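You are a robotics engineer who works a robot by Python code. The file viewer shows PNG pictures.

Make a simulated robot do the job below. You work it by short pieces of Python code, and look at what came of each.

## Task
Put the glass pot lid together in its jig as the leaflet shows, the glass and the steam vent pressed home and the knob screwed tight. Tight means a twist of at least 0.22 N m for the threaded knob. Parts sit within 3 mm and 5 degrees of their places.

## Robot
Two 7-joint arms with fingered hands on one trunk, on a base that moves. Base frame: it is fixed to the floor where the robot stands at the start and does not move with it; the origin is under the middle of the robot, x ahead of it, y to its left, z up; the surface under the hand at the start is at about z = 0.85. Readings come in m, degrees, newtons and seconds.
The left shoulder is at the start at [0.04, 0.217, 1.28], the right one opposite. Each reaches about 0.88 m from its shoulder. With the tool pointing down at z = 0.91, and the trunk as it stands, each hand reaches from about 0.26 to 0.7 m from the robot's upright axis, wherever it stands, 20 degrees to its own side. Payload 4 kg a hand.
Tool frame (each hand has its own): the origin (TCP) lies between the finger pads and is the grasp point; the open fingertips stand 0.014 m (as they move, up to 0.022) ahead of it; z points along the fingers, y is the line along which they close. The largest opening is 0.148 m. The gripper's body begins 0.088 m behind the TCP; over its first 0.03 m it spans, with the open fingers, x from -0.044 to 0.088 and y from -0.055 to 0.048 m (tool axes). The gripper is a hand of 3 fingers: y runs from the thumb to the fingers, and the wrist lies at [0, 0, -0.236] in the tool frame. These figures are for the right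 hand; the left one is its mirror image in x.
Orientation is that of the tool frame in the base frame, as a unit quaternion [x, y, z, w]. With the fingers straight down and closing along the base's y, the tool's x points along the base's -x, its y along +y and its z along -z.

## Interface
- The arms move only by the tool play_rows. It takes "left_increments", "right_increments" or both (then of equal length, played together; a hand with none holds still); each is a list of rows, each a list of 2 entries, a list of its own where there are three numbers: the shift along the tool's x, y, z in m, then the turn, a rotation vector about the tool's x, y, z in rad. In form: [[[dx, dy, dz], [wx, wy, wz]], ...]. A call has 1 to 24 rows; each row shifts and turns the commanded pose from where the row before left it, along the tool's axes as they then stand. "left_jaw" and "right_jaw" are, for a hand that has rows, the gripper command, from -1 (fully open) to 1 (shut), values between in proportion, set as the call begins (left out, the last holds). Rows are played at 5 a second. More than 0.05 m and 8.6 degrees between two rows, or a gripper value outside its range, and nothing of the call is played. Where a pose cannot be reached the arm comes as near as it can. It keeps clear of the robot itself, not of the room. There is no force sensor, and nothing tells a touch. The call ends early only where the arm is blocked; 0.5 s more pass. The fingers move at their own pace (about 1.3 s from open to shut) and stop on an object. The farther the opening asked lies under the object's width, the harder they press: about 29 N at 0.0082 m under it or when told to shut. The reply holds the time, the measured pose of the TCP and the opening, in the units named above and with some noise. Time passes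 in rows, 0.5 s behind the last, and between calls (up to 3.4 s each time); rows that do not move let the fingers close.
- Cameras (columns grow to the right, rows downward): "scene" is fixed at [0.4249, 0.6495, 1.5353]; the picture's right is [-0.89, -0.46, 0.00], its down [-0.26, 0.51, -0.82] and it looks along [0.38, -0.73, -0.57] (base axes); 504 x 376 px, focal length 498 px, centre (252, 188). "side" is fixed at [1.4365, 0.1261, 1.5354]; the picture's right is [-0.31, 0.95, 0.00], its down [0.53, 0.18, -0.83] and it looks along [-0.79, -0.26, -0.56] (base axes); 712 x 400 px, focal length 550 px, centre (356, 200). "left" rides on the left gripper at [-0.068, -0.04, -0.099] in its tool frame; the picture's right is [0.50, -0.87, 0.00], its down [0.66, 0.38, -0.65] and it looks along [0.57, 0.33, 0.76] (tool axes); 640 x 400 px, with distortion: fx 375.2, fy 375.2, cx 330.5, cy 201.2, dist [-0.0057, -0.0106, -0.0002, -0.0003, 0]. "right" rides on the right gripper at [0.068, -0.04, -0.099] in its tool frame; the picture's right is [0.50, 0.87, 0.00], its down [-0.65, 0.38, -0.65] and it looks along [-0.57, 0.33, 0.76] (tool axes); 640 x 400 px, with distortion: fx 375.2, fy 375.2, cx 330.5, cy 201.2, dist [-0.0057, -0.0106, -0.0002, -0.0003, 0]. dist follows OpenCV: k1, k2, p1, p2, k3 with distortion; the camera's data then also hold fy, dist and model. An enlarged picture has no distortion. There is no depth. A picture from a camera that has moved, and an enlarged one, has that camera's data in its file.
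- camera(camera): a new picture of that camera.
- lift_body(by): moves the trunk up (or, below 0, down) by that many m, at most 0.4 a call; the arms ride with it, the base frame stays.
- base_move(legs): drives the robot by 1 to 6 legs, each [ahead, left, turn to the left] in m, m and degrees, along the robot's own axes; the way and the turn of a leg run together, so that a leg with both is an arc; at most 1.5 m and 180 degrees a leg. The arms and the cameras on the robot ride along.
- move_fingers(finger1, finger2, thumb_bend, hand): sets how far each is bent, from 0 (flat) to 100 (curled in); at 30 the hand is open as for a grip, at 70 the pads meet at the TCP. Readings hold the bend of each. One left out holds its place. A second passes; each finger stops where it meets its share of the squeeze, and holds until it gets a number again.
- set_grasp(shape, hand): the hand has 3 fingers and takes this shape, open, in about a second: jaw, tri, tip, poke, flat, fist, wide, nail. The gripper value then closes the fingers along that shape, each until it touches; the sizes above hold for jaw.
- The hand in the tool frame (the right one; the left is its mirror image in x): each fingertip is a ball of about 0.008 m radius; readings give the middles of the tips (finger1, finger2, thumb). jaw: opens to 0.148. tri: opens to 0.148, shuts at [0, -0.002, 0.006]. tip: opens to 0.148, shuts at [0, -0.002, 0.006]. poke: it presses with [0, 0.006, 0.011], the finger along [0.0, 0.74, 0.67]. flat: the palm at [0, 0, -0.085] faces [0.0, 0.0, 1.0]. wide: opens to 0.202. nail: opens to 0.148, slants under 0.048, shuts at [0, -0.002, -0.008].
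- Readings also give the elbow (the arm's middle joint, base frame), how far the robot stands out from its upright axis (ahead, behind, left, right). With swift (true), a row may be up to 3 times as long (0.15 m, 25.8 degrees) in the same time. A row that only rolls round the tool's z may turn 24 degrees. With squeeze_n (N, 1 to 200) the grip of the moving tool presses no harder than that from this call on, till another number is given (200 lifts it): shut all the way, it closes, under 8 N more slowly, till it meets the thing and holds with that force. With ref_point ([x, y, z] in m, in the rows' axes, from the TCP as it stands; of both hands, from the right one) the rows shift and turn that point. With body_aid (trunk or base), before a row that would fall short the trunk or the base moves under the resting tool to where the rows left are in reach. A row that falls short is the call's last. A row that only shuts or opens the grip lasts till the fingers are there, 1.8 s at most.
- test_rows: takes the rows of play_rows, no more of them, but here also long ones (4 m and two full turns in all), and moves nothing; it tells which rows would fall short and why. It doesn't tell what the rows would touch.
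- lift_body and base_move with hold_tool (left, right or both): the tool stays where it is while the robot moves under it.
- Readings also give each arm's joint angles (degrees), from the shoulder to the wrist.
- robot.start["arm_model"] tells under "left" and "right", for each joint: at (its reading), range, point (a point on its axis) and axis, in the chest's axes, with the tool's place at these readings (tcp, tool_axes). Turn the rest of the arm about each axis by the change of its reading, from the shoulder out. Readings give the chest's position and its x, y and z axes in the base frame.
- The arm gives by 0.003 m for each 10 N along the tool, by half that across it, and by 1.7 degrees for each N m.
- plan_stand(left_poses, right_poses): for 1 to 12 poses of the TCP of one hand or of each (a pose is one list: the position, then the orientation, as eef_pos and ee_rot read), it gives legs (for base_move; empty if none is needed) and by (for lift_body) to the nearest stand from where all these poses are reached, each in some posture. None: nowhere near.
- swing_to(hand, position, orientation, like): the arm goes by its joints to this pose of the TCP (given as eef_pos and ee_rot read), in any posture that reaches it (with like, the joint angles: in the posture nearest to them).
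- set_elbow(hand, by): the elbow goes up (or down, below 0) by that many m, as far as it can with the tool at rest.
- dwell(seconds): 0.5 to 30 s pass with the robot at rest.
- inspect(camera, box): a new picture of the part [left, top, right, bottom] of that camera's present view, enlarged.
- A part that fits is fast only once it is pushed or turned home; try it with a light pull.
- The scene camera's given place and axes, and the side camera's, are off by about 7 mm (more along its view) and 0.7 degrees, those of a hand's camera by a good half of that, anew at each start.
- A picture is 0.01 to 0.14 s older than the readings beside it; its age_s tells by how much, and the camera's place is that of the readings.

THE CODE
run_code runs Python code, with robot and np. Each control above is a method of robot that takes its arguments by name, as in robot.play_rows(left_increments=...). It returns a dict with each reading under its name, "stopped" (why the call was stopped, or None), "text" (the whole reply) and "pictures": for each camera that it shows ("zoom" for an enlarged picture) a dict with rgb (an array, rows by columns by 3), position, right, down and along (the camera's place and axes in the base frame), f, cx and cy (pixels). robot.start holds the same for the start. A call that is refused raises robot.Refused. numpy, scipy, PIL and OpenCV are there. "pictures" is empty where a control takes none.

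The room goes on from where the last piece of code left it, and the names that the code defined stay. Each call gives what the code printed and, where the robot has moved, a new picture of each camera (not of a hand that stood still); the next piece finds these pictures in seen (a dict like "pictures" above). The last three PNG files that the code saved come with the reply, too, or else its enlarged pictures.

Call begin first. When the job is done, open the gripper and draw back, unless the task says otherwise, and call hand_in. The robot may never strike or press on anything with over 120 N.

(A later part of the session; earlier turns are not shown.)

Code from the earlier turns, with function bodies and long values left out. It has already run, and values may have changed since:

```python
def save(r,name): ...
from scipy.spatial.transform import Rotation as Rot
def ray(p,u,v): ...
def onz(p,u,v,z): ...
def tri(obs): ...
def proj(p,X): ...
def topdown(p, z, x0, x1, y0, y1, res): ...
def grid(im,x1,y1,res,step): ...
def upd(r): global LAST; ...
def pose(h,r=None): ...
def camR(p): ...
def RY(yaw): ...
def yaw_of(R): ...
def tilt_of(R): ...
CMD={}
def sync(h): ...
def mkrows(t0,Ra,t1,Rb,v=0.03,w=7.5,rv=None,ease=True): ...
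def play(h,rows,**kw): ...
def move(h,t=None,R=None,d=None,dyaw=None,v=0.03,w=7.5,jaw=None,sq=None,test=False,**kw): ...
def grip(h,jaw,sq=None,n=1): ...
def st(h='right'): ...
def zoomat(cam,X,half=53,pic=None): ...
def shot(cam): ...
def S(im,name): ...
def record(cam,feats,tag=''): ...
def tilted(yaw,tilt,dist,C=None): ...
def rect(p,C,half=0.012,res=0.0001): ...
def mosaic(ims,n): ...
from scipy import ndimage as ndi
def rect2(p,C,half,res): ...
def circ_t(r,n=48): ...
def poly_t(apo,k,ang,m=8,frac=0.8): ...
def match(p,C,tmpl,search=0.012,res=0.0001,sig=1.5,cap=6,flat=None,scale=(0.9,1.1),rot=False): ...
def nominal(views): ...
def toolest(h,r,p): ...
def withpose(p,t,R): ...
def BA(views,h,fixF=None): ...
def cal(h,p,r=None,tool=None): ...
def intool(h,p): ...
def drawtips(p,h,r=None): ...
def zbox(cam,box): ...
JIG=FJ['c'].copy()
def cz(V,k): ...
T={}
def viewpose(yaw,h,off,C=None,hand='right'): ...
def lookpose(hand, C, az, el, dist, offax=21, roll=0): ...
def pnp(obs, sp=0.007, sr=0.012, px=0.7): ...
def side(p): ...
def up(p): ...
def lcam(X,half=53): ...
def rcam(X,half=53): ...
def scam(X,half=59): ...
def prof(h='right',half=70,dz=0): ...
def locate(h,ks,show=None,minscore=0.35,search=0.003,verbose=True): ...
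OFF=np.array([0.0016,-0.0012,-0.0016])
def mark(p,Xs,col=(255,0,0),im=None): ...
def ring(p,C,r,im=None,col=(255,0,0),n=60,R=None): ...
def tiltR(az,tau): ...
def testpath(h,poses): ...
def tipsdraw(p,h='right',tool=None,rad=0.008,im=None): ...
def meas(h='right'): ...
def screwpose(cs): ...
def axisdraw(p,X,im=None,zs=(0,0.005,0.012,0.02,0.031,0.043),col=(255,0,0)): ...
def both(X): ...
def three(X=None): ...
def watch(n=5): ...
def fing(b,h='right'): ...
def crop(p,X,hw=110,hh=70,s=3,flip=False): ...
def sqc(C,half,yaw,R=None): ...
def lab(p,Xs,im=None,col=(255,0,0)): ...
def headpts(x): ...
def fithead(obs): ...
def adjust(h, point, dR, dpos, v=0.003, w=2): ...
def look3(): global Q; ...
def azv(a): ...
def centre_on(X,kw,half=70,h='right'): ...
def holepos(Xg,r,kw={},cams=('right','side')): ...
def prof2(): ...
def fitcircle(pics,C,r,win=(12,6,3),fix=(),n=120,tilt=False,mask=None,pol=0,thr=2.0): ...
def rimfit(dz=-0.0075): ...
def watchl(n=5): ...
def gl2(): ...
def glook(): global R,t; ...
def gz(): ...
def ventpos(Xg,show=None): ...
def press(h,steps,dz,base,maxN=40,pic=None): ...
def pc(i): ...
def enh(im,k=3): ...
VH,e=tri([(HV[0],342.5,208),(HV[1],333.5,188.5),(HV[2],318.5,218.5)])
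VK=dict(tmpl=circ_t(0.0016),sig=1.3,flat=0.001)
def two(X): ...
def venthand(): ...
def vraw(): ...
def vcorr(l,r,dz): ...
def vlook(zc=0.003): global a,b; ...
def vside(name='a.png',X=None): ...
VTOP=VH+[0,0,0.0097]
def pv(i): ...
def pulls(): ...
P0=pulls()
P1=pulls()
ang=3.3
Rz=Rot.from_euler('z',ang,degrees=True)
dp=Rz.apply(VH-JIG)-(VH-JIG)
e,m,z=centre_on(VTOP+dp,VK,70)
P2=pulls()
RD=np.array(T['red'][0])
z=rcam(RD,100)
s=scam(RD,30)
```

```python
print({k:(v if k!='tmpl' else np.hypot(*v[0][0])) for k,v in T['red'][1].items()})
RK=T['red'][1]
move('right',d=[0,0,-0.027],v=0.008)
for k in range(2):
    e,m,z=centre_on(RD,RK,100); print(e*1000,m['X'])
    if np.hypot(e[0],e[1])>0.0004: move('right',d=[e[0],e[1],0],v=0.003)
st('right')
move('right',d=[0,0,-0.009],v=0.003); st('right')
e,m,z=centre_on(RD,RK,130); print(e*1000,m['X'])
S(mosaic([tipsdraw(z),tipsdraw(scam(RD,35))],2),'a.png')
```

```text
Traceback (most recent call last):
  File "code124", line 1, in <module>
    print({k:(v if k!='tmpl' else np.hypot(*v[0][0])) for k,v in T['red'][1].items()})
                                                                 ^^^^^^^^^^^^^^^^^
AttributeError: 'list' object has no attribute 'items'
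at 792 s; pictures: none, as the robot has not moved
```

```python
RK=dict(tmpl=circ_t(0.0033),sig=1.3,flat=0.001)
move('right',d=[0,0,-0.027],v=0.008)
for k in range(2):
    e,m,z=centre_on(RD,RK,100); print(e*1000,m['X'])
    assert np.hypot(e[0],e[1])<0.004
    if np.hypot(e[0],e[1])>0.0004: move('right',d=[e[0],e[1],0],v=0.003)
st('right')
move('right',d=[0,0,-0.007],v=0.003); st('right')
e,m,z=centre_on(RD,RK,130); print(e*1000,m['X'])
S(mosaic([ring(z,m['X'],0.0033,ring(z,m['X']-[0,0,0.004],0.025,tipsdraw(z),col=(0,0,255)),col=(0,255,0)),tipsdraw(scam(RD,35))],2),'a.png')
```

```text
(r, n=48)
[ 2.1777  0.4491 -7.8044] [ 0.4615 -0.4822  0.8689]
[-0.4439 -0.0929 -8.8701] [ 0.4615 -0.4819  0.8689]
right pos [ 0.4626 -0.4816  0.878 ] yaw 102.2 tilt [0.07 0.09] meas-cmd mm [-1.9  0.8  1.6] rot [ 0.09 -0.07  0.18] open 0.059 J [80.5, 88.8, -115.3, 120.6, -129.5, 71.3, 5.3] clk 795.4
right pos [ 0.4619 -0.481   0.8724] yaw 102.2 tilt [0.07 0.09] meas-cmd mm [-2.6  1.4  3. ] rot [ 0.09 -0.07  0.18] open 0.059 J [79.7, 88.4, -115.7, 120.1, -129.7, 70.0, 6.1] clk 796.6
[-0.0544  0.2879 -3.102 ] [ 0.4615 -0.4812  0.8689]
at 797 s; pictures: scene, right, side, a.png
```

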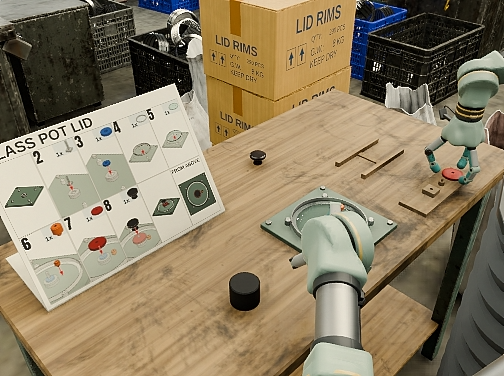

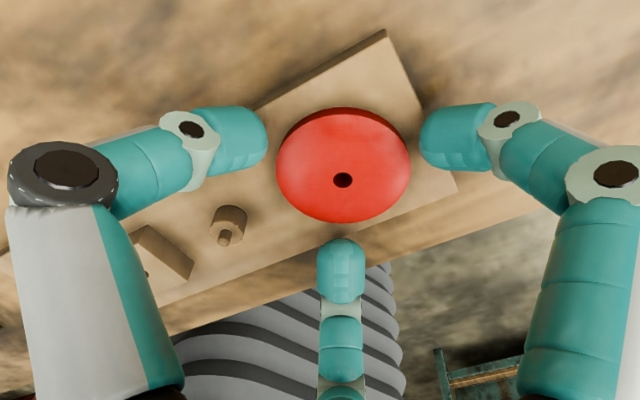

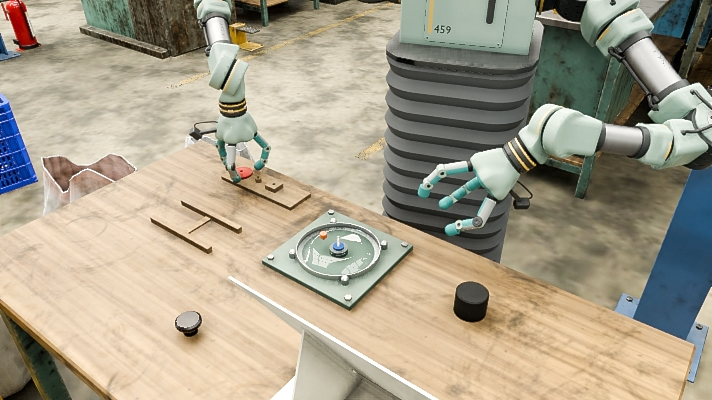

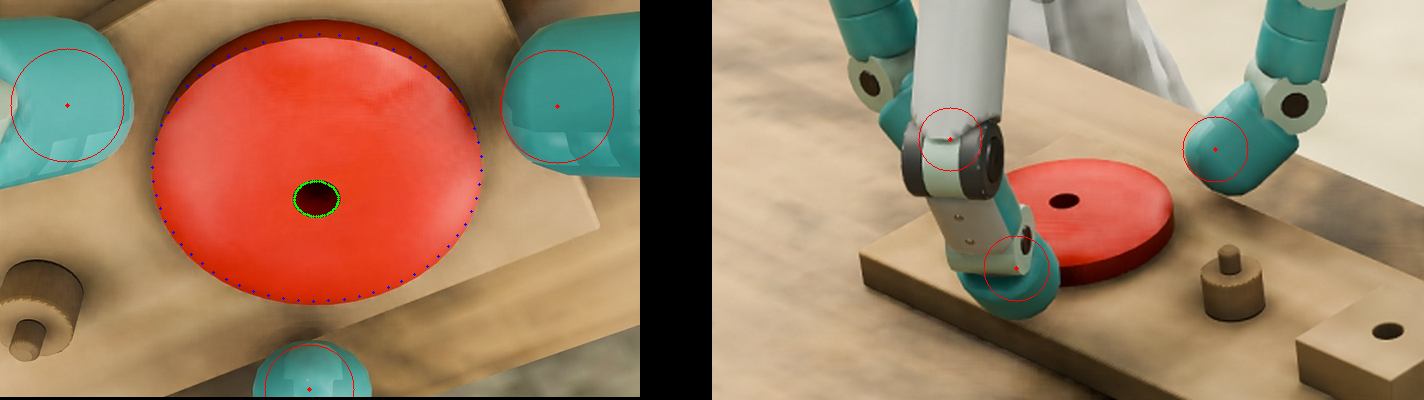

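```python
grip('right',0.29,200)
base=np.array([-2.2,1.0,1.9])/1000
move('right',d=[0,0,-0.006],v=0.002)
press('right',4,0.0015,base,maxN=5)
ims=[tipsdraw(rcam(RD,130)),tipsdraw(scam(RD,35))]
S(mosaic(ims,2),'a.png')
```

```text
0 z 0.8638 give mm [-0.8  0.6  0. ] ~N 0 tips z [-0.005, -0.0056, -0.006] r [0.0337, 0.0342, 0.0335]
1 z 0.8634 give mm [-1.6 -0.   1.1] ~N 4 tips z [-0.0056, -0.0056, -0.006] r [0.0336, 0.0342, 0.0335]
2 z 0.8632 give mm [-1.3  0.1  2.4] ~N 8 tips z [-0.006, -0.0056, -0.006] r [0.0341, 0.0342, 0.0335]
at 802 s; pictures: scene, right, side, a.png
```

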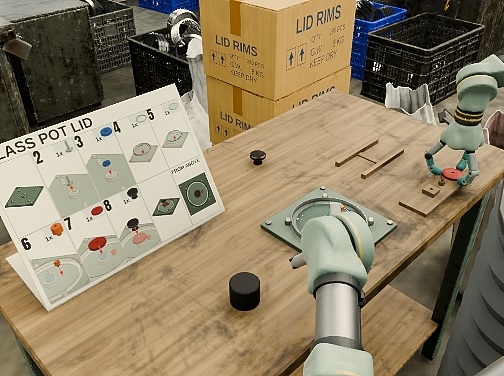

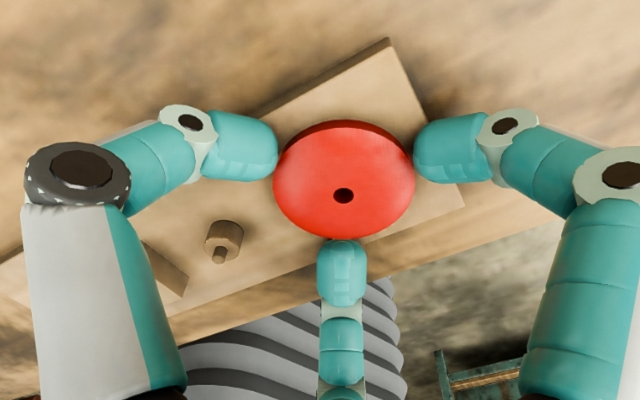

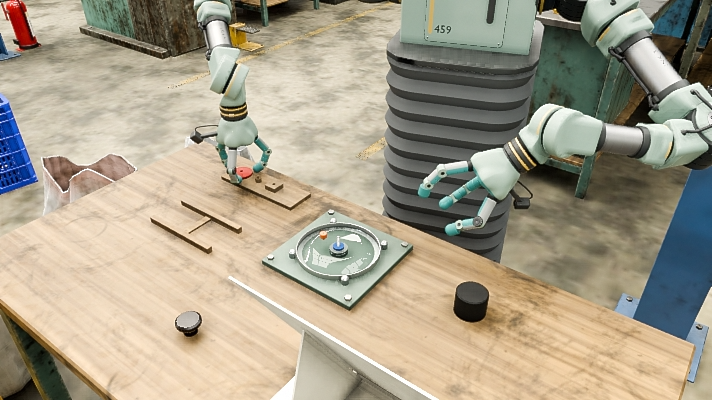

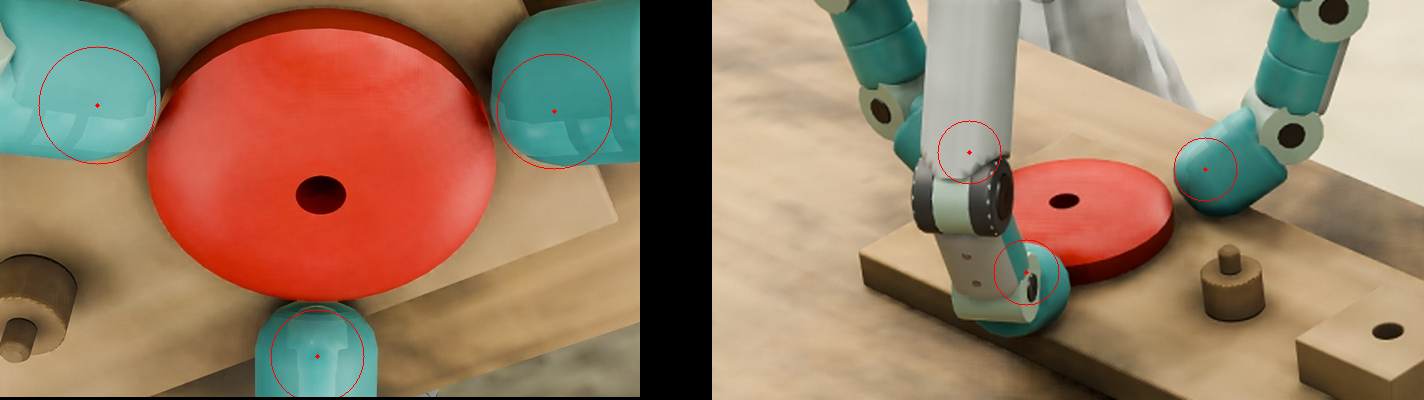

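```python
grip('right',1.0,5); st('right'); watch(3); st('right')
ims=[tipsdraw(rcam(RD,130)),tipsdraw(scam(RD,35))]
move('right',d=[0,0,0.004],v=0.002); st('right'); watch(2)
ims+=[tipsdraw(rcam(RD,130)),tipsdraw(scam(RD,35))]
S(mosaic(ims,2),'a.png')
```

```text
right pos [ 0.4619 -0.4814  0.8613] yaw 102.2 tilt [0.07 0.09] meas-cmd mm [-2.6  1.   2.4] rot [ 0.09 -0.07  0.18] open 0.0473 J [78.2, 87.2, -116.4, 118.9, -130.0, 67.5, 7.7] clk 802.7
 r [29.9 29.8 30. ] z [-9.1 -9.8 -8.1] spread 0.1
right pos [ 0.4619 -0.4814  0.8611] yaw 102.2 tilt [0.07 0.09] meas-cmd mm [-2.6  1.   2.2] rot [ 0.09 -0.07  0.18] open 0.0473 J [78.2, 87.1, -116.4, 118.9, -130.0, 67.4, 7.7] clk 804.2
right pos [ 0.462  -0.4806  0.864 ] yaw 102.2 tilt [0.07 0.09] meas-cmd mm [-2.5  1.8  1.1] rot [ 0.09 -0.07  0.18] open 0.0468 J [78.5, 87.6, -116.0, 119.2, -129.9, 68.2, 7.2] clk 805.4
 r [29.9 28.9 29.7] z [-9.1 -8.2 -9.4] spread 0.0
at 806 s; pictures: scene, right, side, a.png
```

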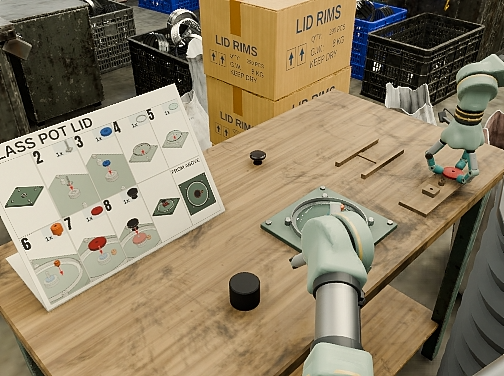

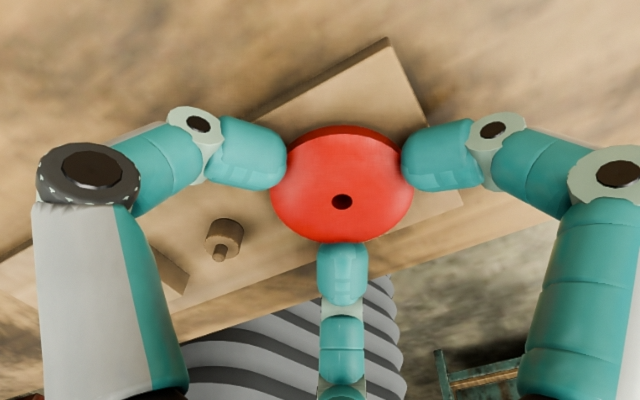

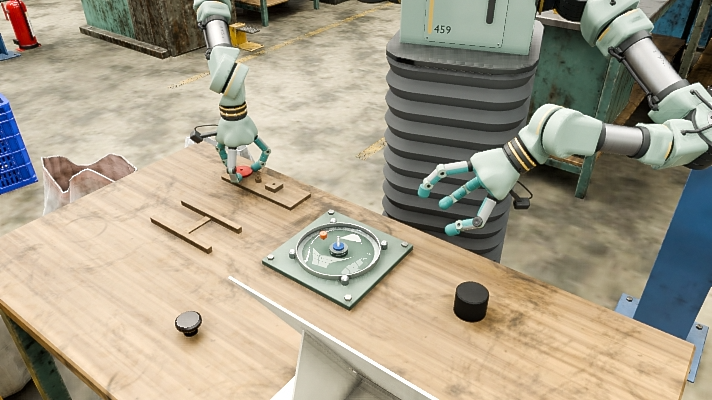

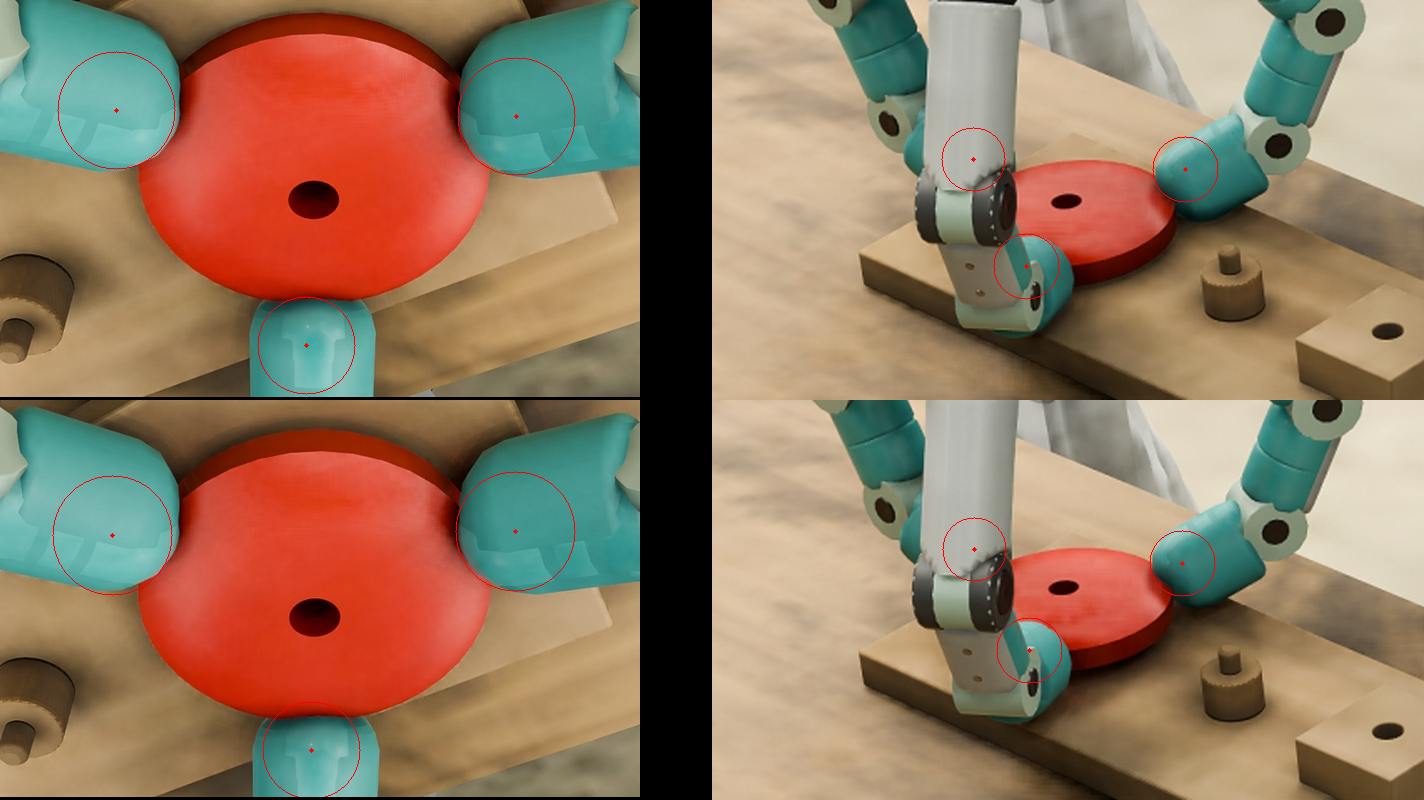

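```python
def draw():
    z=zbox('right',[260,110,424,250])
    im=z['rgb'].astype(float)
    red=(im[...,0]>130)&(im[...,0]>1.6*im[...,1])
    f=ndi.binary_fill_holes(red)
    hole=f&~red
    lab,n=ndi.label(hole); k=np.argmax(ndi.sum(hole,lab,range(1,n+1)))+1
    v,u=ndi.center_of_mass(lab==k)
    return round(float(u),1),round(float(v),1),int((lab==k).sum()),z
for k in range(4):
    u,v,a_,z=draw(); print(u,v,a_,LAST['right_opening'],LAST['clock']); upd(robot.dwell(seconds=1.5))
move('right',d=[0,0,0.004],v=0.002)
for k in range(2):
    u,v,a_,z=draw(); print(u,v,a_,LAST['right_opening'],LAST['clock']); upd(robot.dwell(seconds=1.5))
S(mosaic([z['rgb'],scam(RD,35)['rgb']],2),'a.png')
```

```text
319.4 259.6 2032 0.0468 806.4
318.1 258.9 2037 0.0468 807.9
317.5 258.8 2049 0.0468 809.4
317.5 258.8 2037 0.0468 810.9
317.5 258.8 2031 0.0468 813.5
332.0 162.5 2 0.0119 815.0
at 817 s; pictures: scene, right, side, a.png
```

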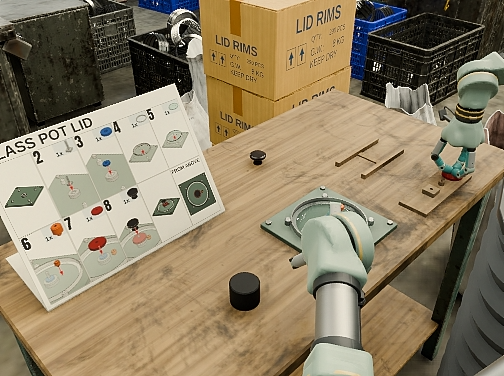

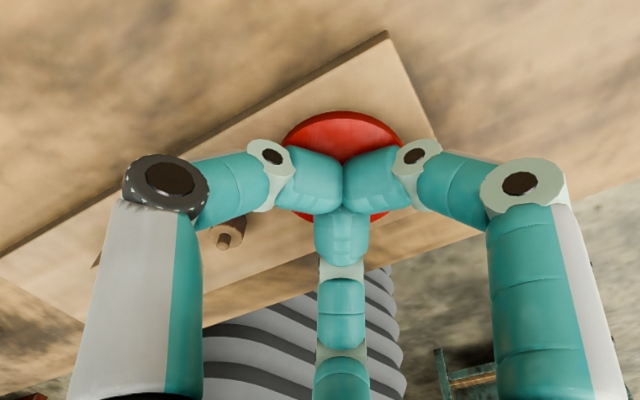

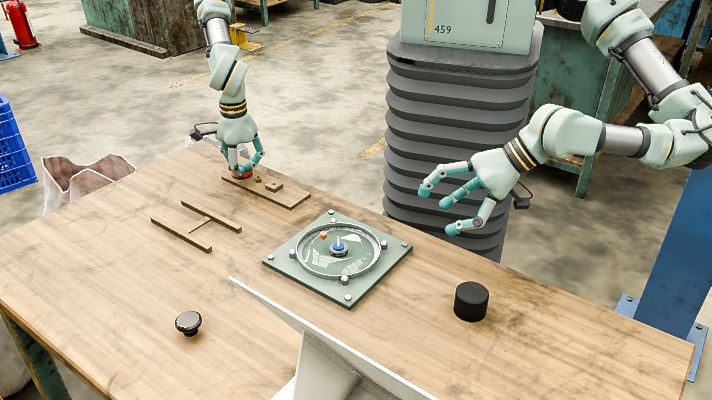

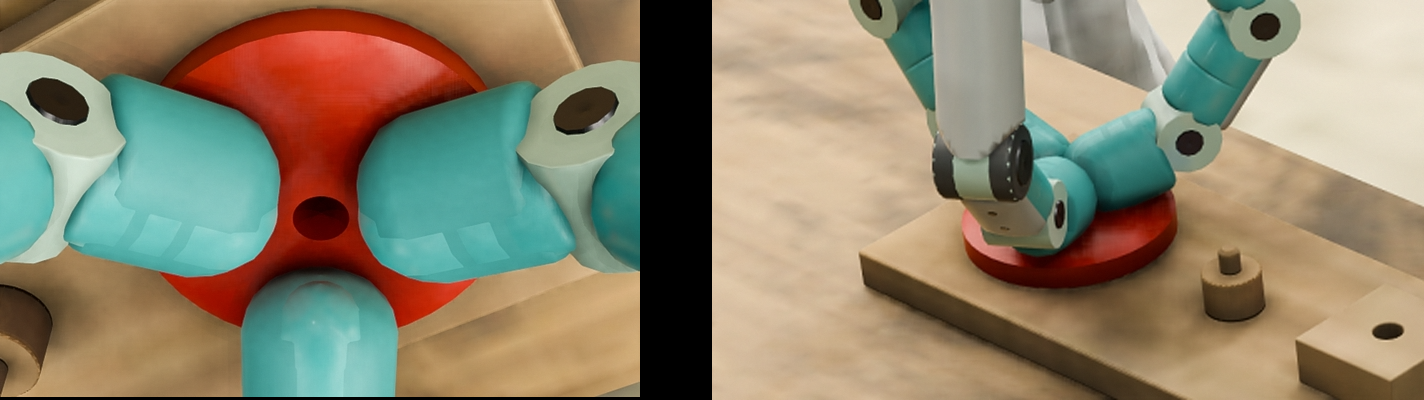

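```python
move('right',d=[0,0,0.03],v=0.01)
upd(robot.set_grasp(shape='tri',hand='right'))
grip('right',0.27,200)
move('right',d=[0,0,-0.012],v=0.005); st('right')
for k in range(2):
    e,m,z=centre_on(RD,RK,100); print(e*1000,m['X'])
    assert np.hypot(e[0],e[1])<0.005
    if np.hypot(e[0],e[1])>0.0004: move('right',d=[e[0],e[1],0],v=0.003)
RD=m['X'].copy()
F=np.array(LAST['right_fingertips'])*1000; print(LAST['right_opening'],np.linalg.norm(F[:,:2],axis=1).round(1),F[:,2])
move('right',d=[0,0,-0.007],v=0.003); st('right')
e,m,z=centre_on(RD,RK,130); print(e*1000,m['X'])
S(mosaic([ring(z,m['X'],0.0033,ring(z,m['X']-[0,0,0.004],0.025,tipsdraw(z),col=(0,0,255)),col=(0,255,0)),tipsdraw(scam(RD,35))],2),'a.png')
```

```text
right pos [ 0.4615 -0.4804  0.8873] yaw 102.2 tilt [0.07 0.09] meas-cmd mm [-3.   2.   2.4] rot [ 0.09 -0.07  0.18] open 0.0545 J [79.9, 89.8, -112.9, 121.6, -129.4, 73.3, 4.1] clk 822.6
[  0.8108   0.6877 -17.5347] [ 0.4616 -0.4806  0.8689]
[ -1.2612   0.8372 -18.1866] [ 0.4613 -0.48    0.8689]
0.0545 [34.4 34.2 35.4] [6.6 6.3 5.9]
right pos [ 0.4615 -0.4784  0.879 ] yaw 102.2 tilt [0.07 0.09] meas-cmd mm [-2.6  2.5  1.1] rot [ 0.09 -0.07  0.18] open 0.0545 J [78.9, 88.9, -113.4, 121.0, -129.8, 71.7, 5.6] clk 826.1
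[ 0.6595 -0.8248 -9.8235] [ 0.4614 -0.4801  0.8689]
at 827 s; pictures: scene, right, side, a.png
```

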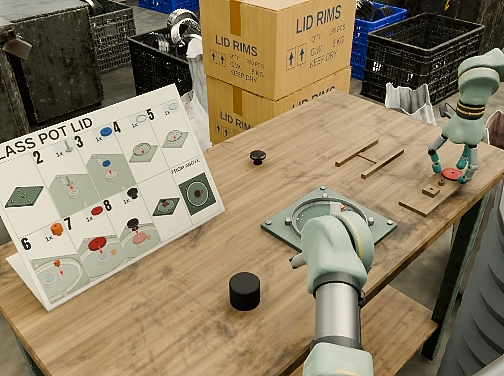

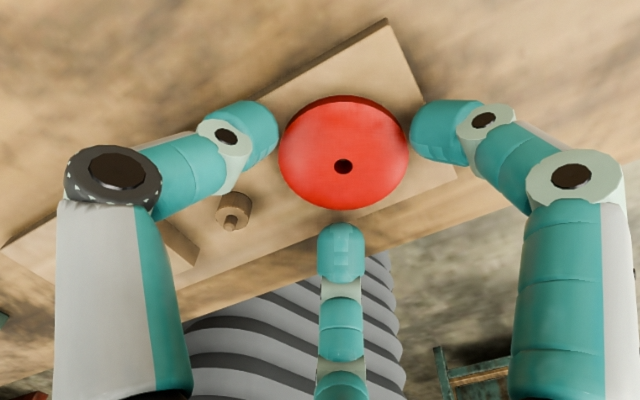

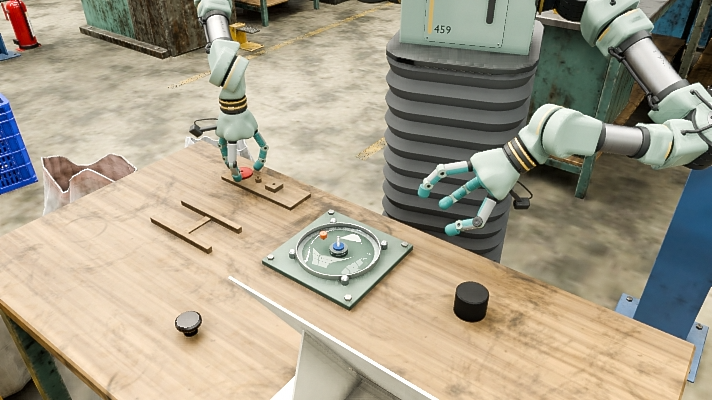

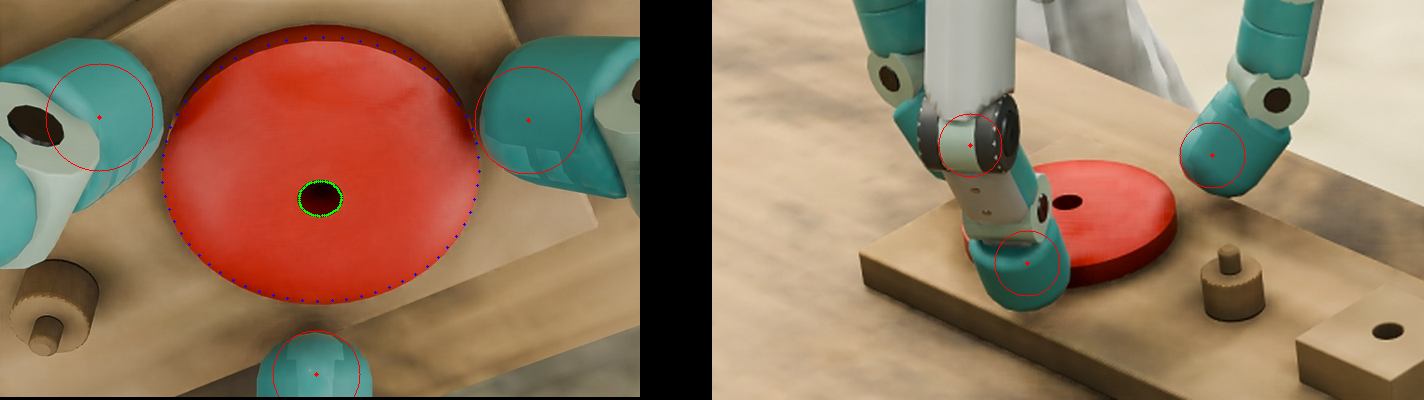

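```python
move('right',d=[e[0]*0.7,e[1]*0.7,-0.003],v=0.002)
press('right',5,0.0015,base,maxN=9)
def tipinfo():
    F=np.array(LAST['right_fingertips'])*1000; zt=LAST['right_eef_pos'][2]*1000
    df=(np.array(LAST['right_eef_pos'])-CMD['right'][0]-base)*1000
    print('open',LAST['right_opening'],'r',np.linalg.norm(F[:,:2],axis=1).round(1),'z',F[:,2],'tip abs z',(zt-F[:,2]).round(1),'give',df.round(1))
tipinfo()
ims=[tipsdraw(rcam(RD,130)),tipsdraw(scam(RD,35))]
grip('right',0.36,200); upd(robot.dwell(seconds=0.5)); tipinfo()
ims+=[tipsdraw(rcam(RD,130)),tipsdraw(scam(RD,35))]
S(mosaic(ims,2),'a.png')
```

```text
0 z 0.8754 give mm [-0.6  0.5  0.1] ~N 0 tips z [0.0066, 0.0063, 0.0059] r [0.0344, 0.0342, 0.0354]
1 z 0.8753 give mm [-0.9  0.5  1.5] ~N 5 tips z [0.0057, 0.0063, 0.0059] r [0.0351, 0.0342, 0.0354]
2 z 0.8751 give mm [-0.8  0.8  2.8] ~N 9 tips z [0.0057, 0.0063, 0.0059] r [0.0351, 0.0342, 0.0354]
open 0.055 r [35.1 34.2 35.4] z [5.7 6.3 5.9] tip abs z [869.4 868.8 869.2] give [-0.8  0.8  2.8]
open 0.0455 r [28.2 26.7 25.6] z [5.1 5.3 3.9] tip abs z [869.6 869.4 870.8] give [-1.3  1.   2.4]
at 831 s; pictures: scene, right, side, a.png
```

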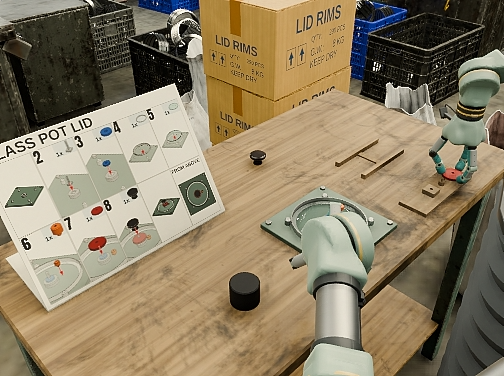

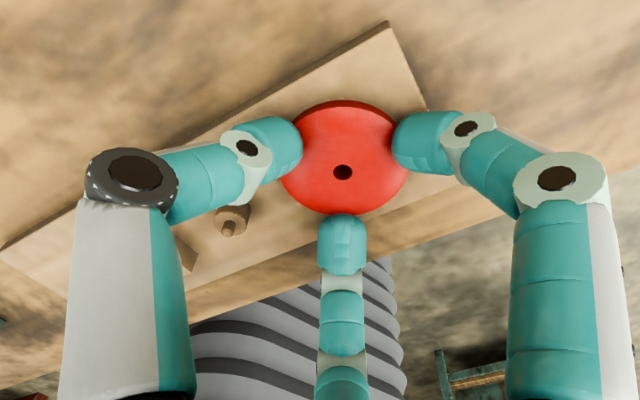

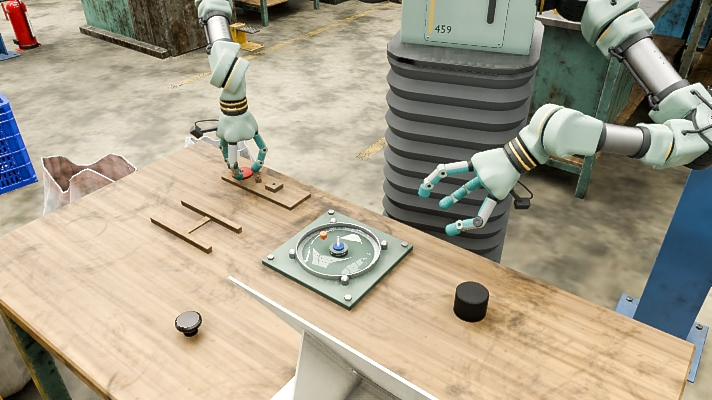

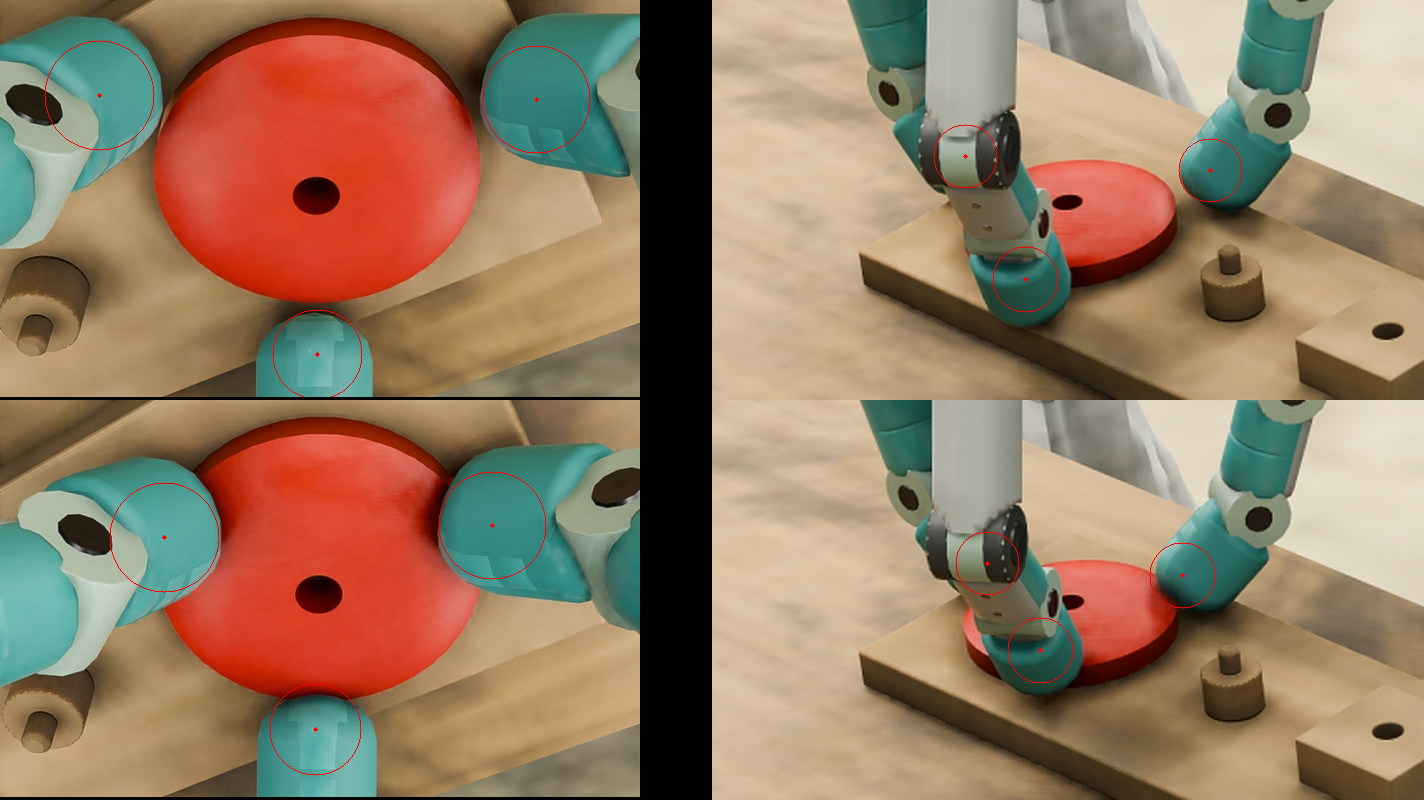

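```python
move('right',d=[0,0,0.005],v=0.003)
grip('right',0.25,200)
move('right',d=[0,0,0.025],v=0.01)
upd(robot.set_grasp(shape='nail',hand='right'))
grip('right',0.22,200)
move('right',d=[0,0,-0.024],v=0.006); st('right')
for k in range(2):
    e,m,z=centre_on(RD,RK,100); print(e*1000,m['X'])
    assert np.hypot(e[0],e[1])<0.005
    if np.hypot(e[0],e[1])>0.0005: move('right',d=[e[0]*.8,e[1]*.8,0],v=0.003)
RD=m['X'].copy()
move('right',d=[0,0,-0.007],v=0.003)
grip('right',0.29,200)
move('right',d=[0,0,-0.004],v=0.003); st('right')
press('right',6,0.0015,base,maxN=9)
tipinfo()
e,m,z=centre_on(RD,RK,130); print(e*1000,m['X'])
S(mosaic([tipsdraw(z),tipsdraw(scam(RD,35))],2),'a.png')
```

```text
right pos [ 0.461  -0.4806  0.8783] yaw 102.2 tilt [-0.09  0.07] meas-cmd mm [-3.5  0.8  1.9] rot [0.07 0.09 0.18] open 0.057 J [77.4, 89.0, -112.1, 120.9, -129.8, 71.5, 5.5] clk 839.4
[ 1.5005 -0.6532 -8.5404] [ 0.4622 -0.4811  0.8689]
[-0.7706  0.2597 -8.8491] [ 0.462  -0.4804  0.8689]
right pos [ 0.4625 -0.4805  0.866 ] yaw 102.2 tilt [-0.09  0.07] meas-cmd mm [-2.6  1.2  0.6] rot [0.07 0.09 0.18] open 0.0511 J [75.9, 87.9, -112.8, 119.6, -130.0, 69.0, 6.8] clk 844.3
0 z 0.8653 give mm [-1.5  0.4 -0.5] ~N -2 tips z [-0.0055, -0.0063, -0.0051] r [0.0332, 0.0342, 0.0342]
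1 z 0.8629 give mm [-0.8  0.7 -1.4] ~N -5 tips z [-0.0055, -0.0063, -0.0051] r [0.0332, 0.0342, 0.0342]
2 z 0.8638 give mm [1.2 0.6 1. ] ~N 3 tips z [-0.0055, -0.0063, -0.0051] r [0.0332, 0.0342, 0.0342]
3 z 0.8629 give mm [-0.7  1.5  1.6] ~N 5 tips z [-0.0054, -0.0056, -0.0059] r [0.0347, 0.0338, 0.0348]
4 z 0.8629 give mm [-0.6  1.5  3.1] ~N 10 tips z [-0.0054, -0.0056, -0.0059] r [0.0347, 0.0338, 0.0348]
open 0.0519 r [34.7 33.8 34.8] z [-5.4 -5.6 -5.9] tip abs z [868.3 868.5 868.8] give [-0.6  1.5  3.1]
[-0.0729 -0.5821  6.0876] [ 0.462  -0.4802  0.8689]
at 848 s; pictures: scene, right, side, a.png
```

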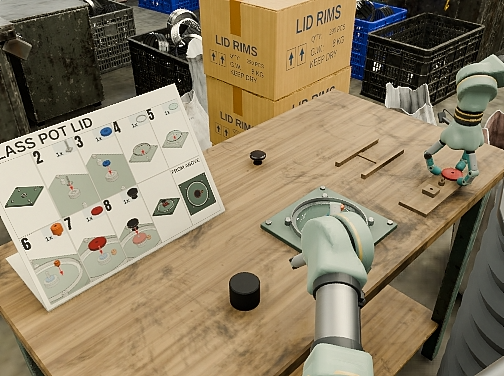

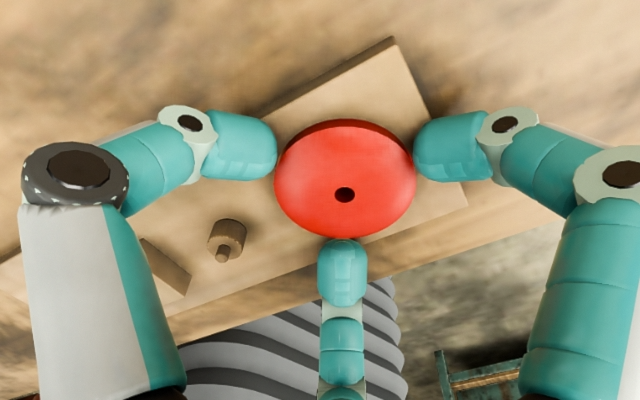

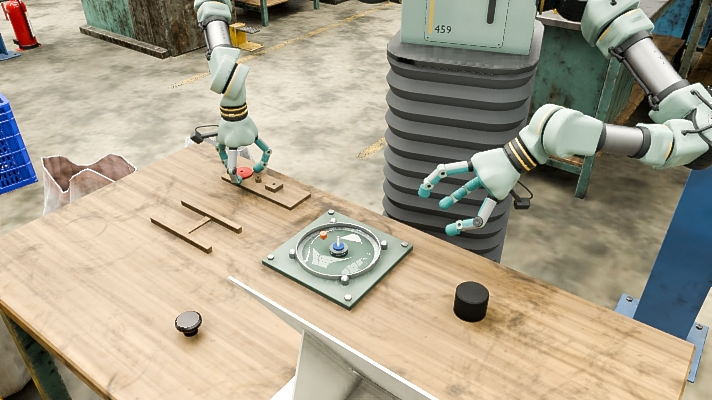

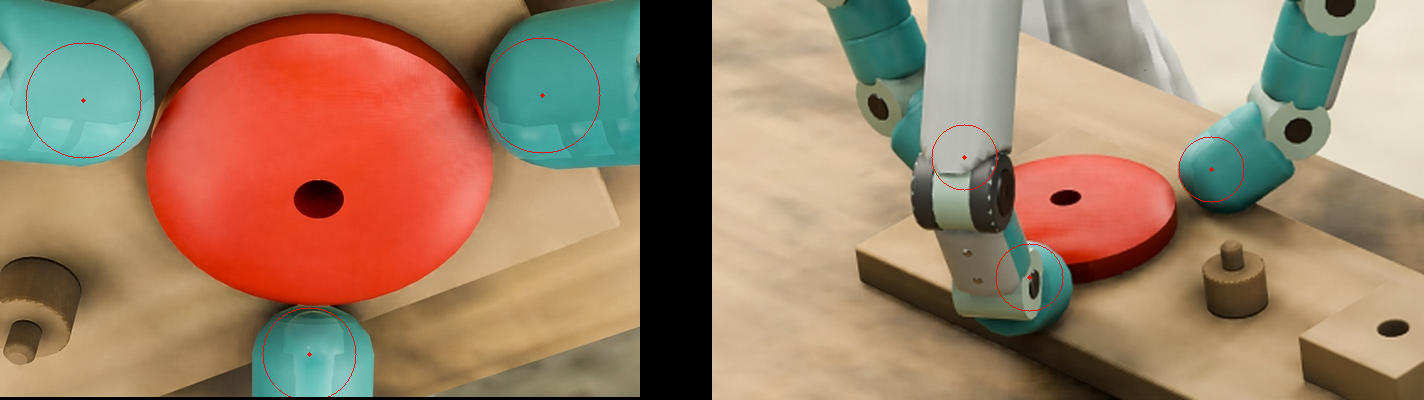

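```python
move('right',d=[0,-0.0004,-0.002],v=0.0007,jaw=0.385,sq=200)
upd(robot.dwell(seconds=0.5)); tipinfo()
ims=[tipsdraw(rcam(RD,130)),tipsdraw(scam(RD,35))]
S(mosaic(ims,2),'a.png')
```

```text
open 0.0462 r [30.3 30.  30.6] z [-8.2 -8.2 -7.9] tip abs z [870.  870.  869.7] give [0.1 1.7 4. ]
at 850 s; pictures: scene, right, side, a.png
```

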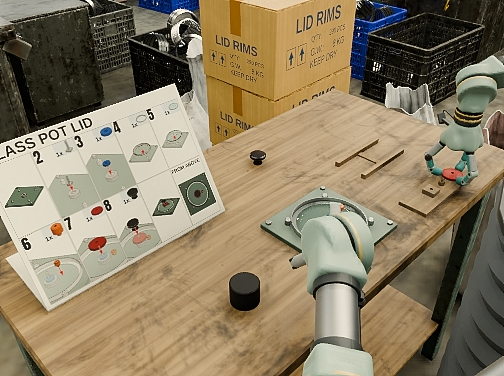

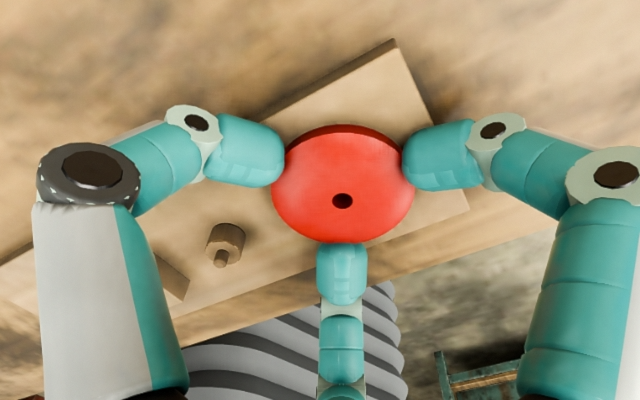

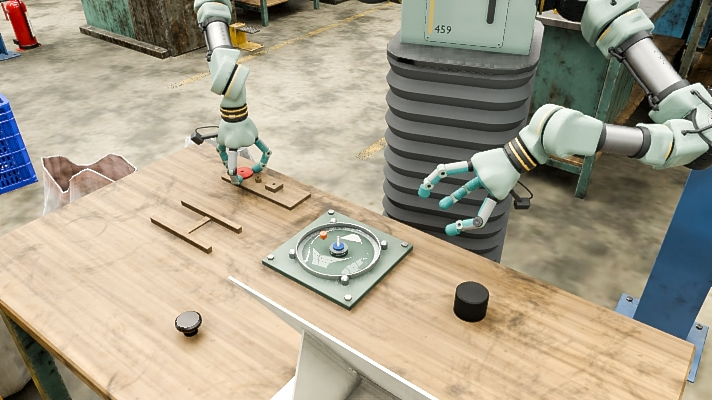

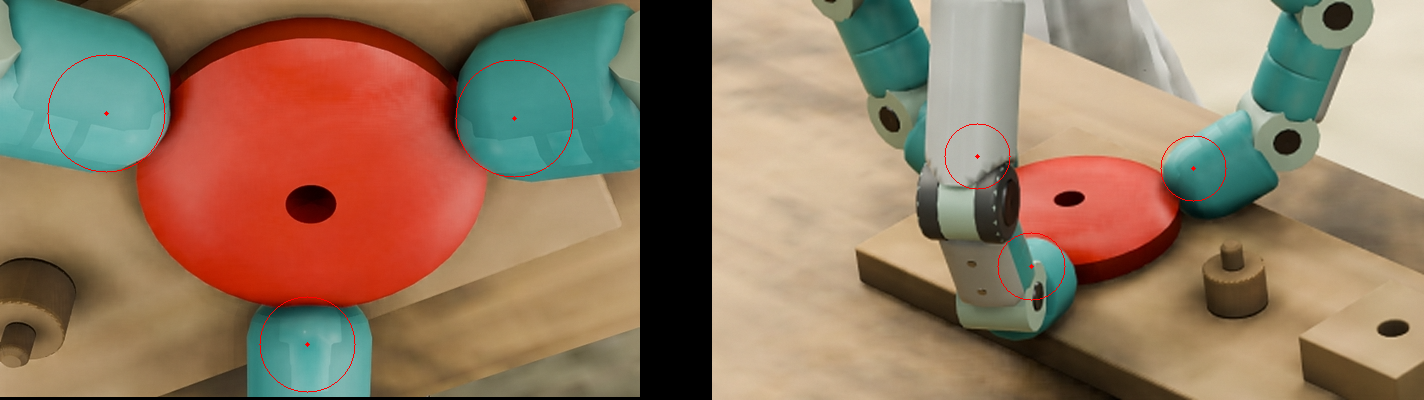

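```python
grip('right',0.415,200); upd(robot.dwell(seconds=1.0)); tipinfo(); print(draw()[:3])
move('right',d=[0,0,0.0075],v=0.002); tipinfo()
for k in range(4):
    print(draw()[:3],LAST['right_opening'],LAST['clock']); upd(robot.dwell(seconds=1.0))
tipinfo()
ims=[tipsdraw(rcam(RD,130)),tipsdraw(scam(RD,35))]
S(mosaic(ims,2),'a.png')
```

```text
open 0.0462 r [30.  28.8 30.2] z [-8.7 -9.2 -9.1] tip abs z [867.5 868.  867.9] give [-0.9  1.7  1. ]
(320.0, 264.4, 2081)
open 0.0424 r [28.4 30.3 30.2] z [-8.  -8.5 -9.1] tip abs z [871.  871.5 872.1] give [-1.2  0.7 -2.3]
(324.3, 245.7, 1960) 0.0424 854.0
(323.9, 246.7, 1977) 0.0431 855.0
(328.0, 244.3, 1972) 0.0425 856.0
(327.8, 244.1, 1931) 0.0422 857.0
open 0.0422 r [30.1 28.4 28.8] z [-8.4 -8.8 -8. ] tip abs z [871.8 872.2 871.4] give [-0.7  0.6 -1.9]
at 858 s; pictures: scene, right, side, a.png
```

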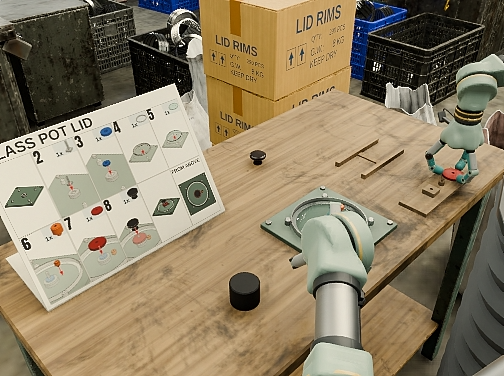

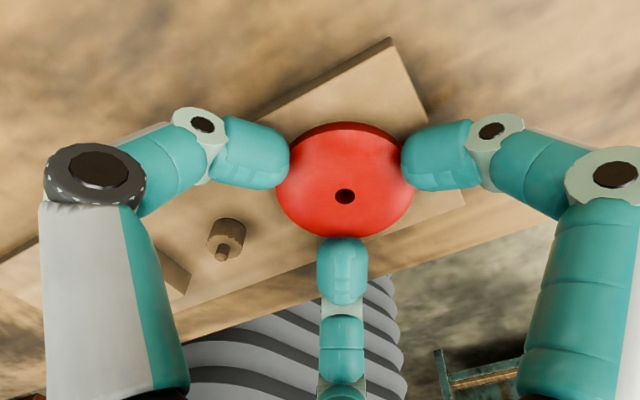

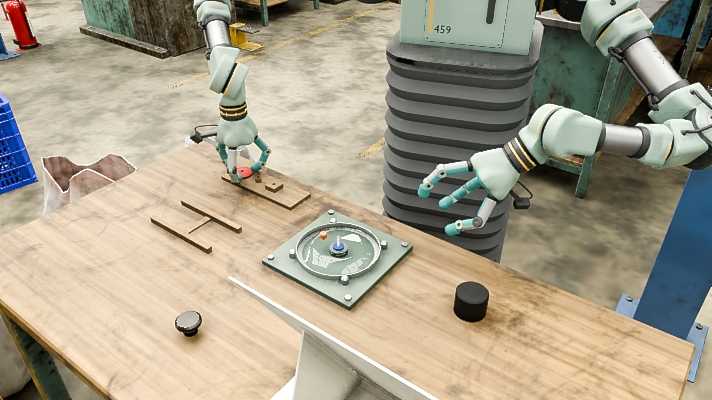

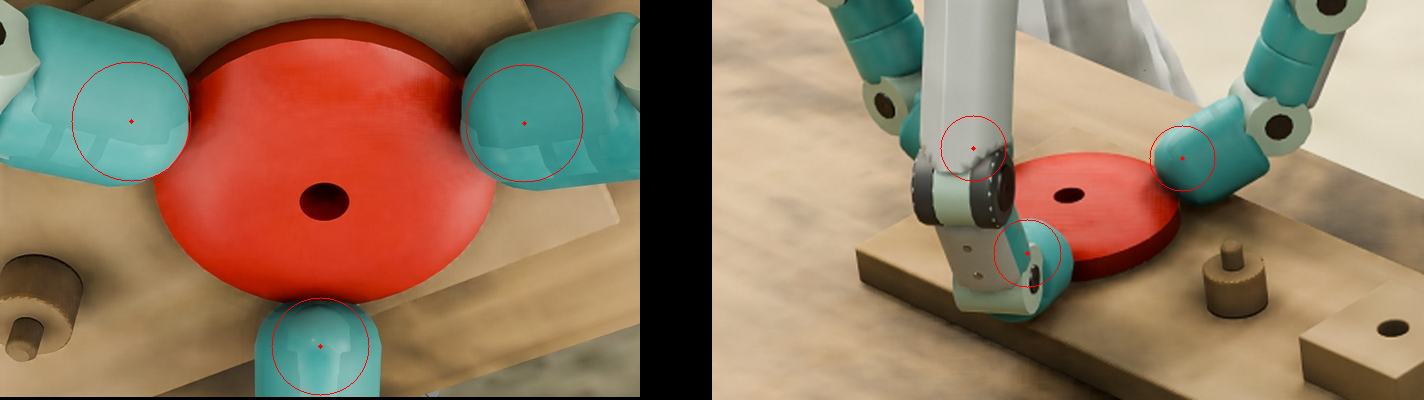

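```python
grip('right',0.24,200)
move('right',d=[0,0,0.004],v=0.003); st('right')
for k in range(2):
    e,m,z=centre_on(RD,RK,100); print(e*1000,m['X'])
    assert np.hypot(e[0],e[1])<0.005
    if np.hypot(e[0],e[1])>0.0005: move('right',d=[e[0]*.8,e[1]*.8,0],v=0.003)
RD=m['X'].copy()
grip('right',0.29,200); st('right')
move('right',t=[CMD['right'][0][0],CMD['right'][0][1],0.8635],v=0.002)
press('right',5,0.0015,base,maxN=9)
tipinfo()
grip('right',1.0,5); upd(robot.dwell(seconds=0.5)); tipinfo(); print(draw()[:3])
move('right',d=[0,0,0.006],v=0.002); tipinfo(); print(draw()[:3])
ims=[tipsdraw(rcam(RD,130)),tipsdraw(scam(RD,35))]
S(mosaic(ims,2),'a.png')
```

```text
right pos [ 0.4619 -0.4814  0.8677] yaw 102.2 tilt [-0.09  0.07] meas-cmd mm [-3.2  0.7  0.3] rot [0.07 0.09 0.18] open 0.0571 J [75.6, 88.0, -112.1, 119.6, -129.8, 69.4, 6.4] clk 860.2
[-1.0741  1.0998  1.0068] [ 0.461  -0.4805  0.8689]
[-0.6564 -0.3088  1.0739] [ 0.4613 -0.4807  0.8689]
right pos [ 0.4611 -0.4798  0.8698] yaw 102.2 tilt [-0.09  0.07] meas-cmd mm [-2.6  1.7  2.4] rot [0.07 0.09 0.18] open 0.0513 J [75.6, 88.1, -112.1, 119.9, -130.0, 69.5, 6.6] clk 863.0
0 z 0.8647 give mm [-1.1  0.5  0.8] ~N 3 tips z [-0.0055, -0.0057, -0.0048] r [0.0344, 0.0337, 0.0346]
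1 z 0.8634 give mm [-0.3  0.7  1. ] ~N 3 tips z [-0.0055, -0.0057, -0.0062] r [0.0341, 0.0337, 0.033]
2 z 0.8634 give mm [-0.4  0.7  2.5] ~N 8 tips z [-0.0055, -0.0057, -0.0067] r [0.0341, 0.0337, 0.0347]
3 z 0.8633 give mm [-0.5  0.6  3.9] ~N 13 tips z [-0.0055, -0.0057, -0.0067] r [0.0341, 0.0337, 0.0347]
open 0.0522 r [34.1 33.7 34.7] z [-5.5 -5.7 -6.7] tip abs z [868.8 869.  870. ] give [-0.5  0.6  3.9]
open 0.0458 r [30.1 29.2 30.5] z [-8.5 -8.9 -8. ] tip abs z [867.9 868.3 867.4] give [ 1.3  1.6 -0. ]
(316.1, 255.6, 2067)
open 0.0449 r [29.3 29.3 32.6] z [-8.5 -7.3 -6.8] tip abs z [871.7 870.5 870. ] give [-0.8 -0.2 -2.2]
(315.2, 247.1, 2102)
at 870 s; pictures: scene, side, a.png
```

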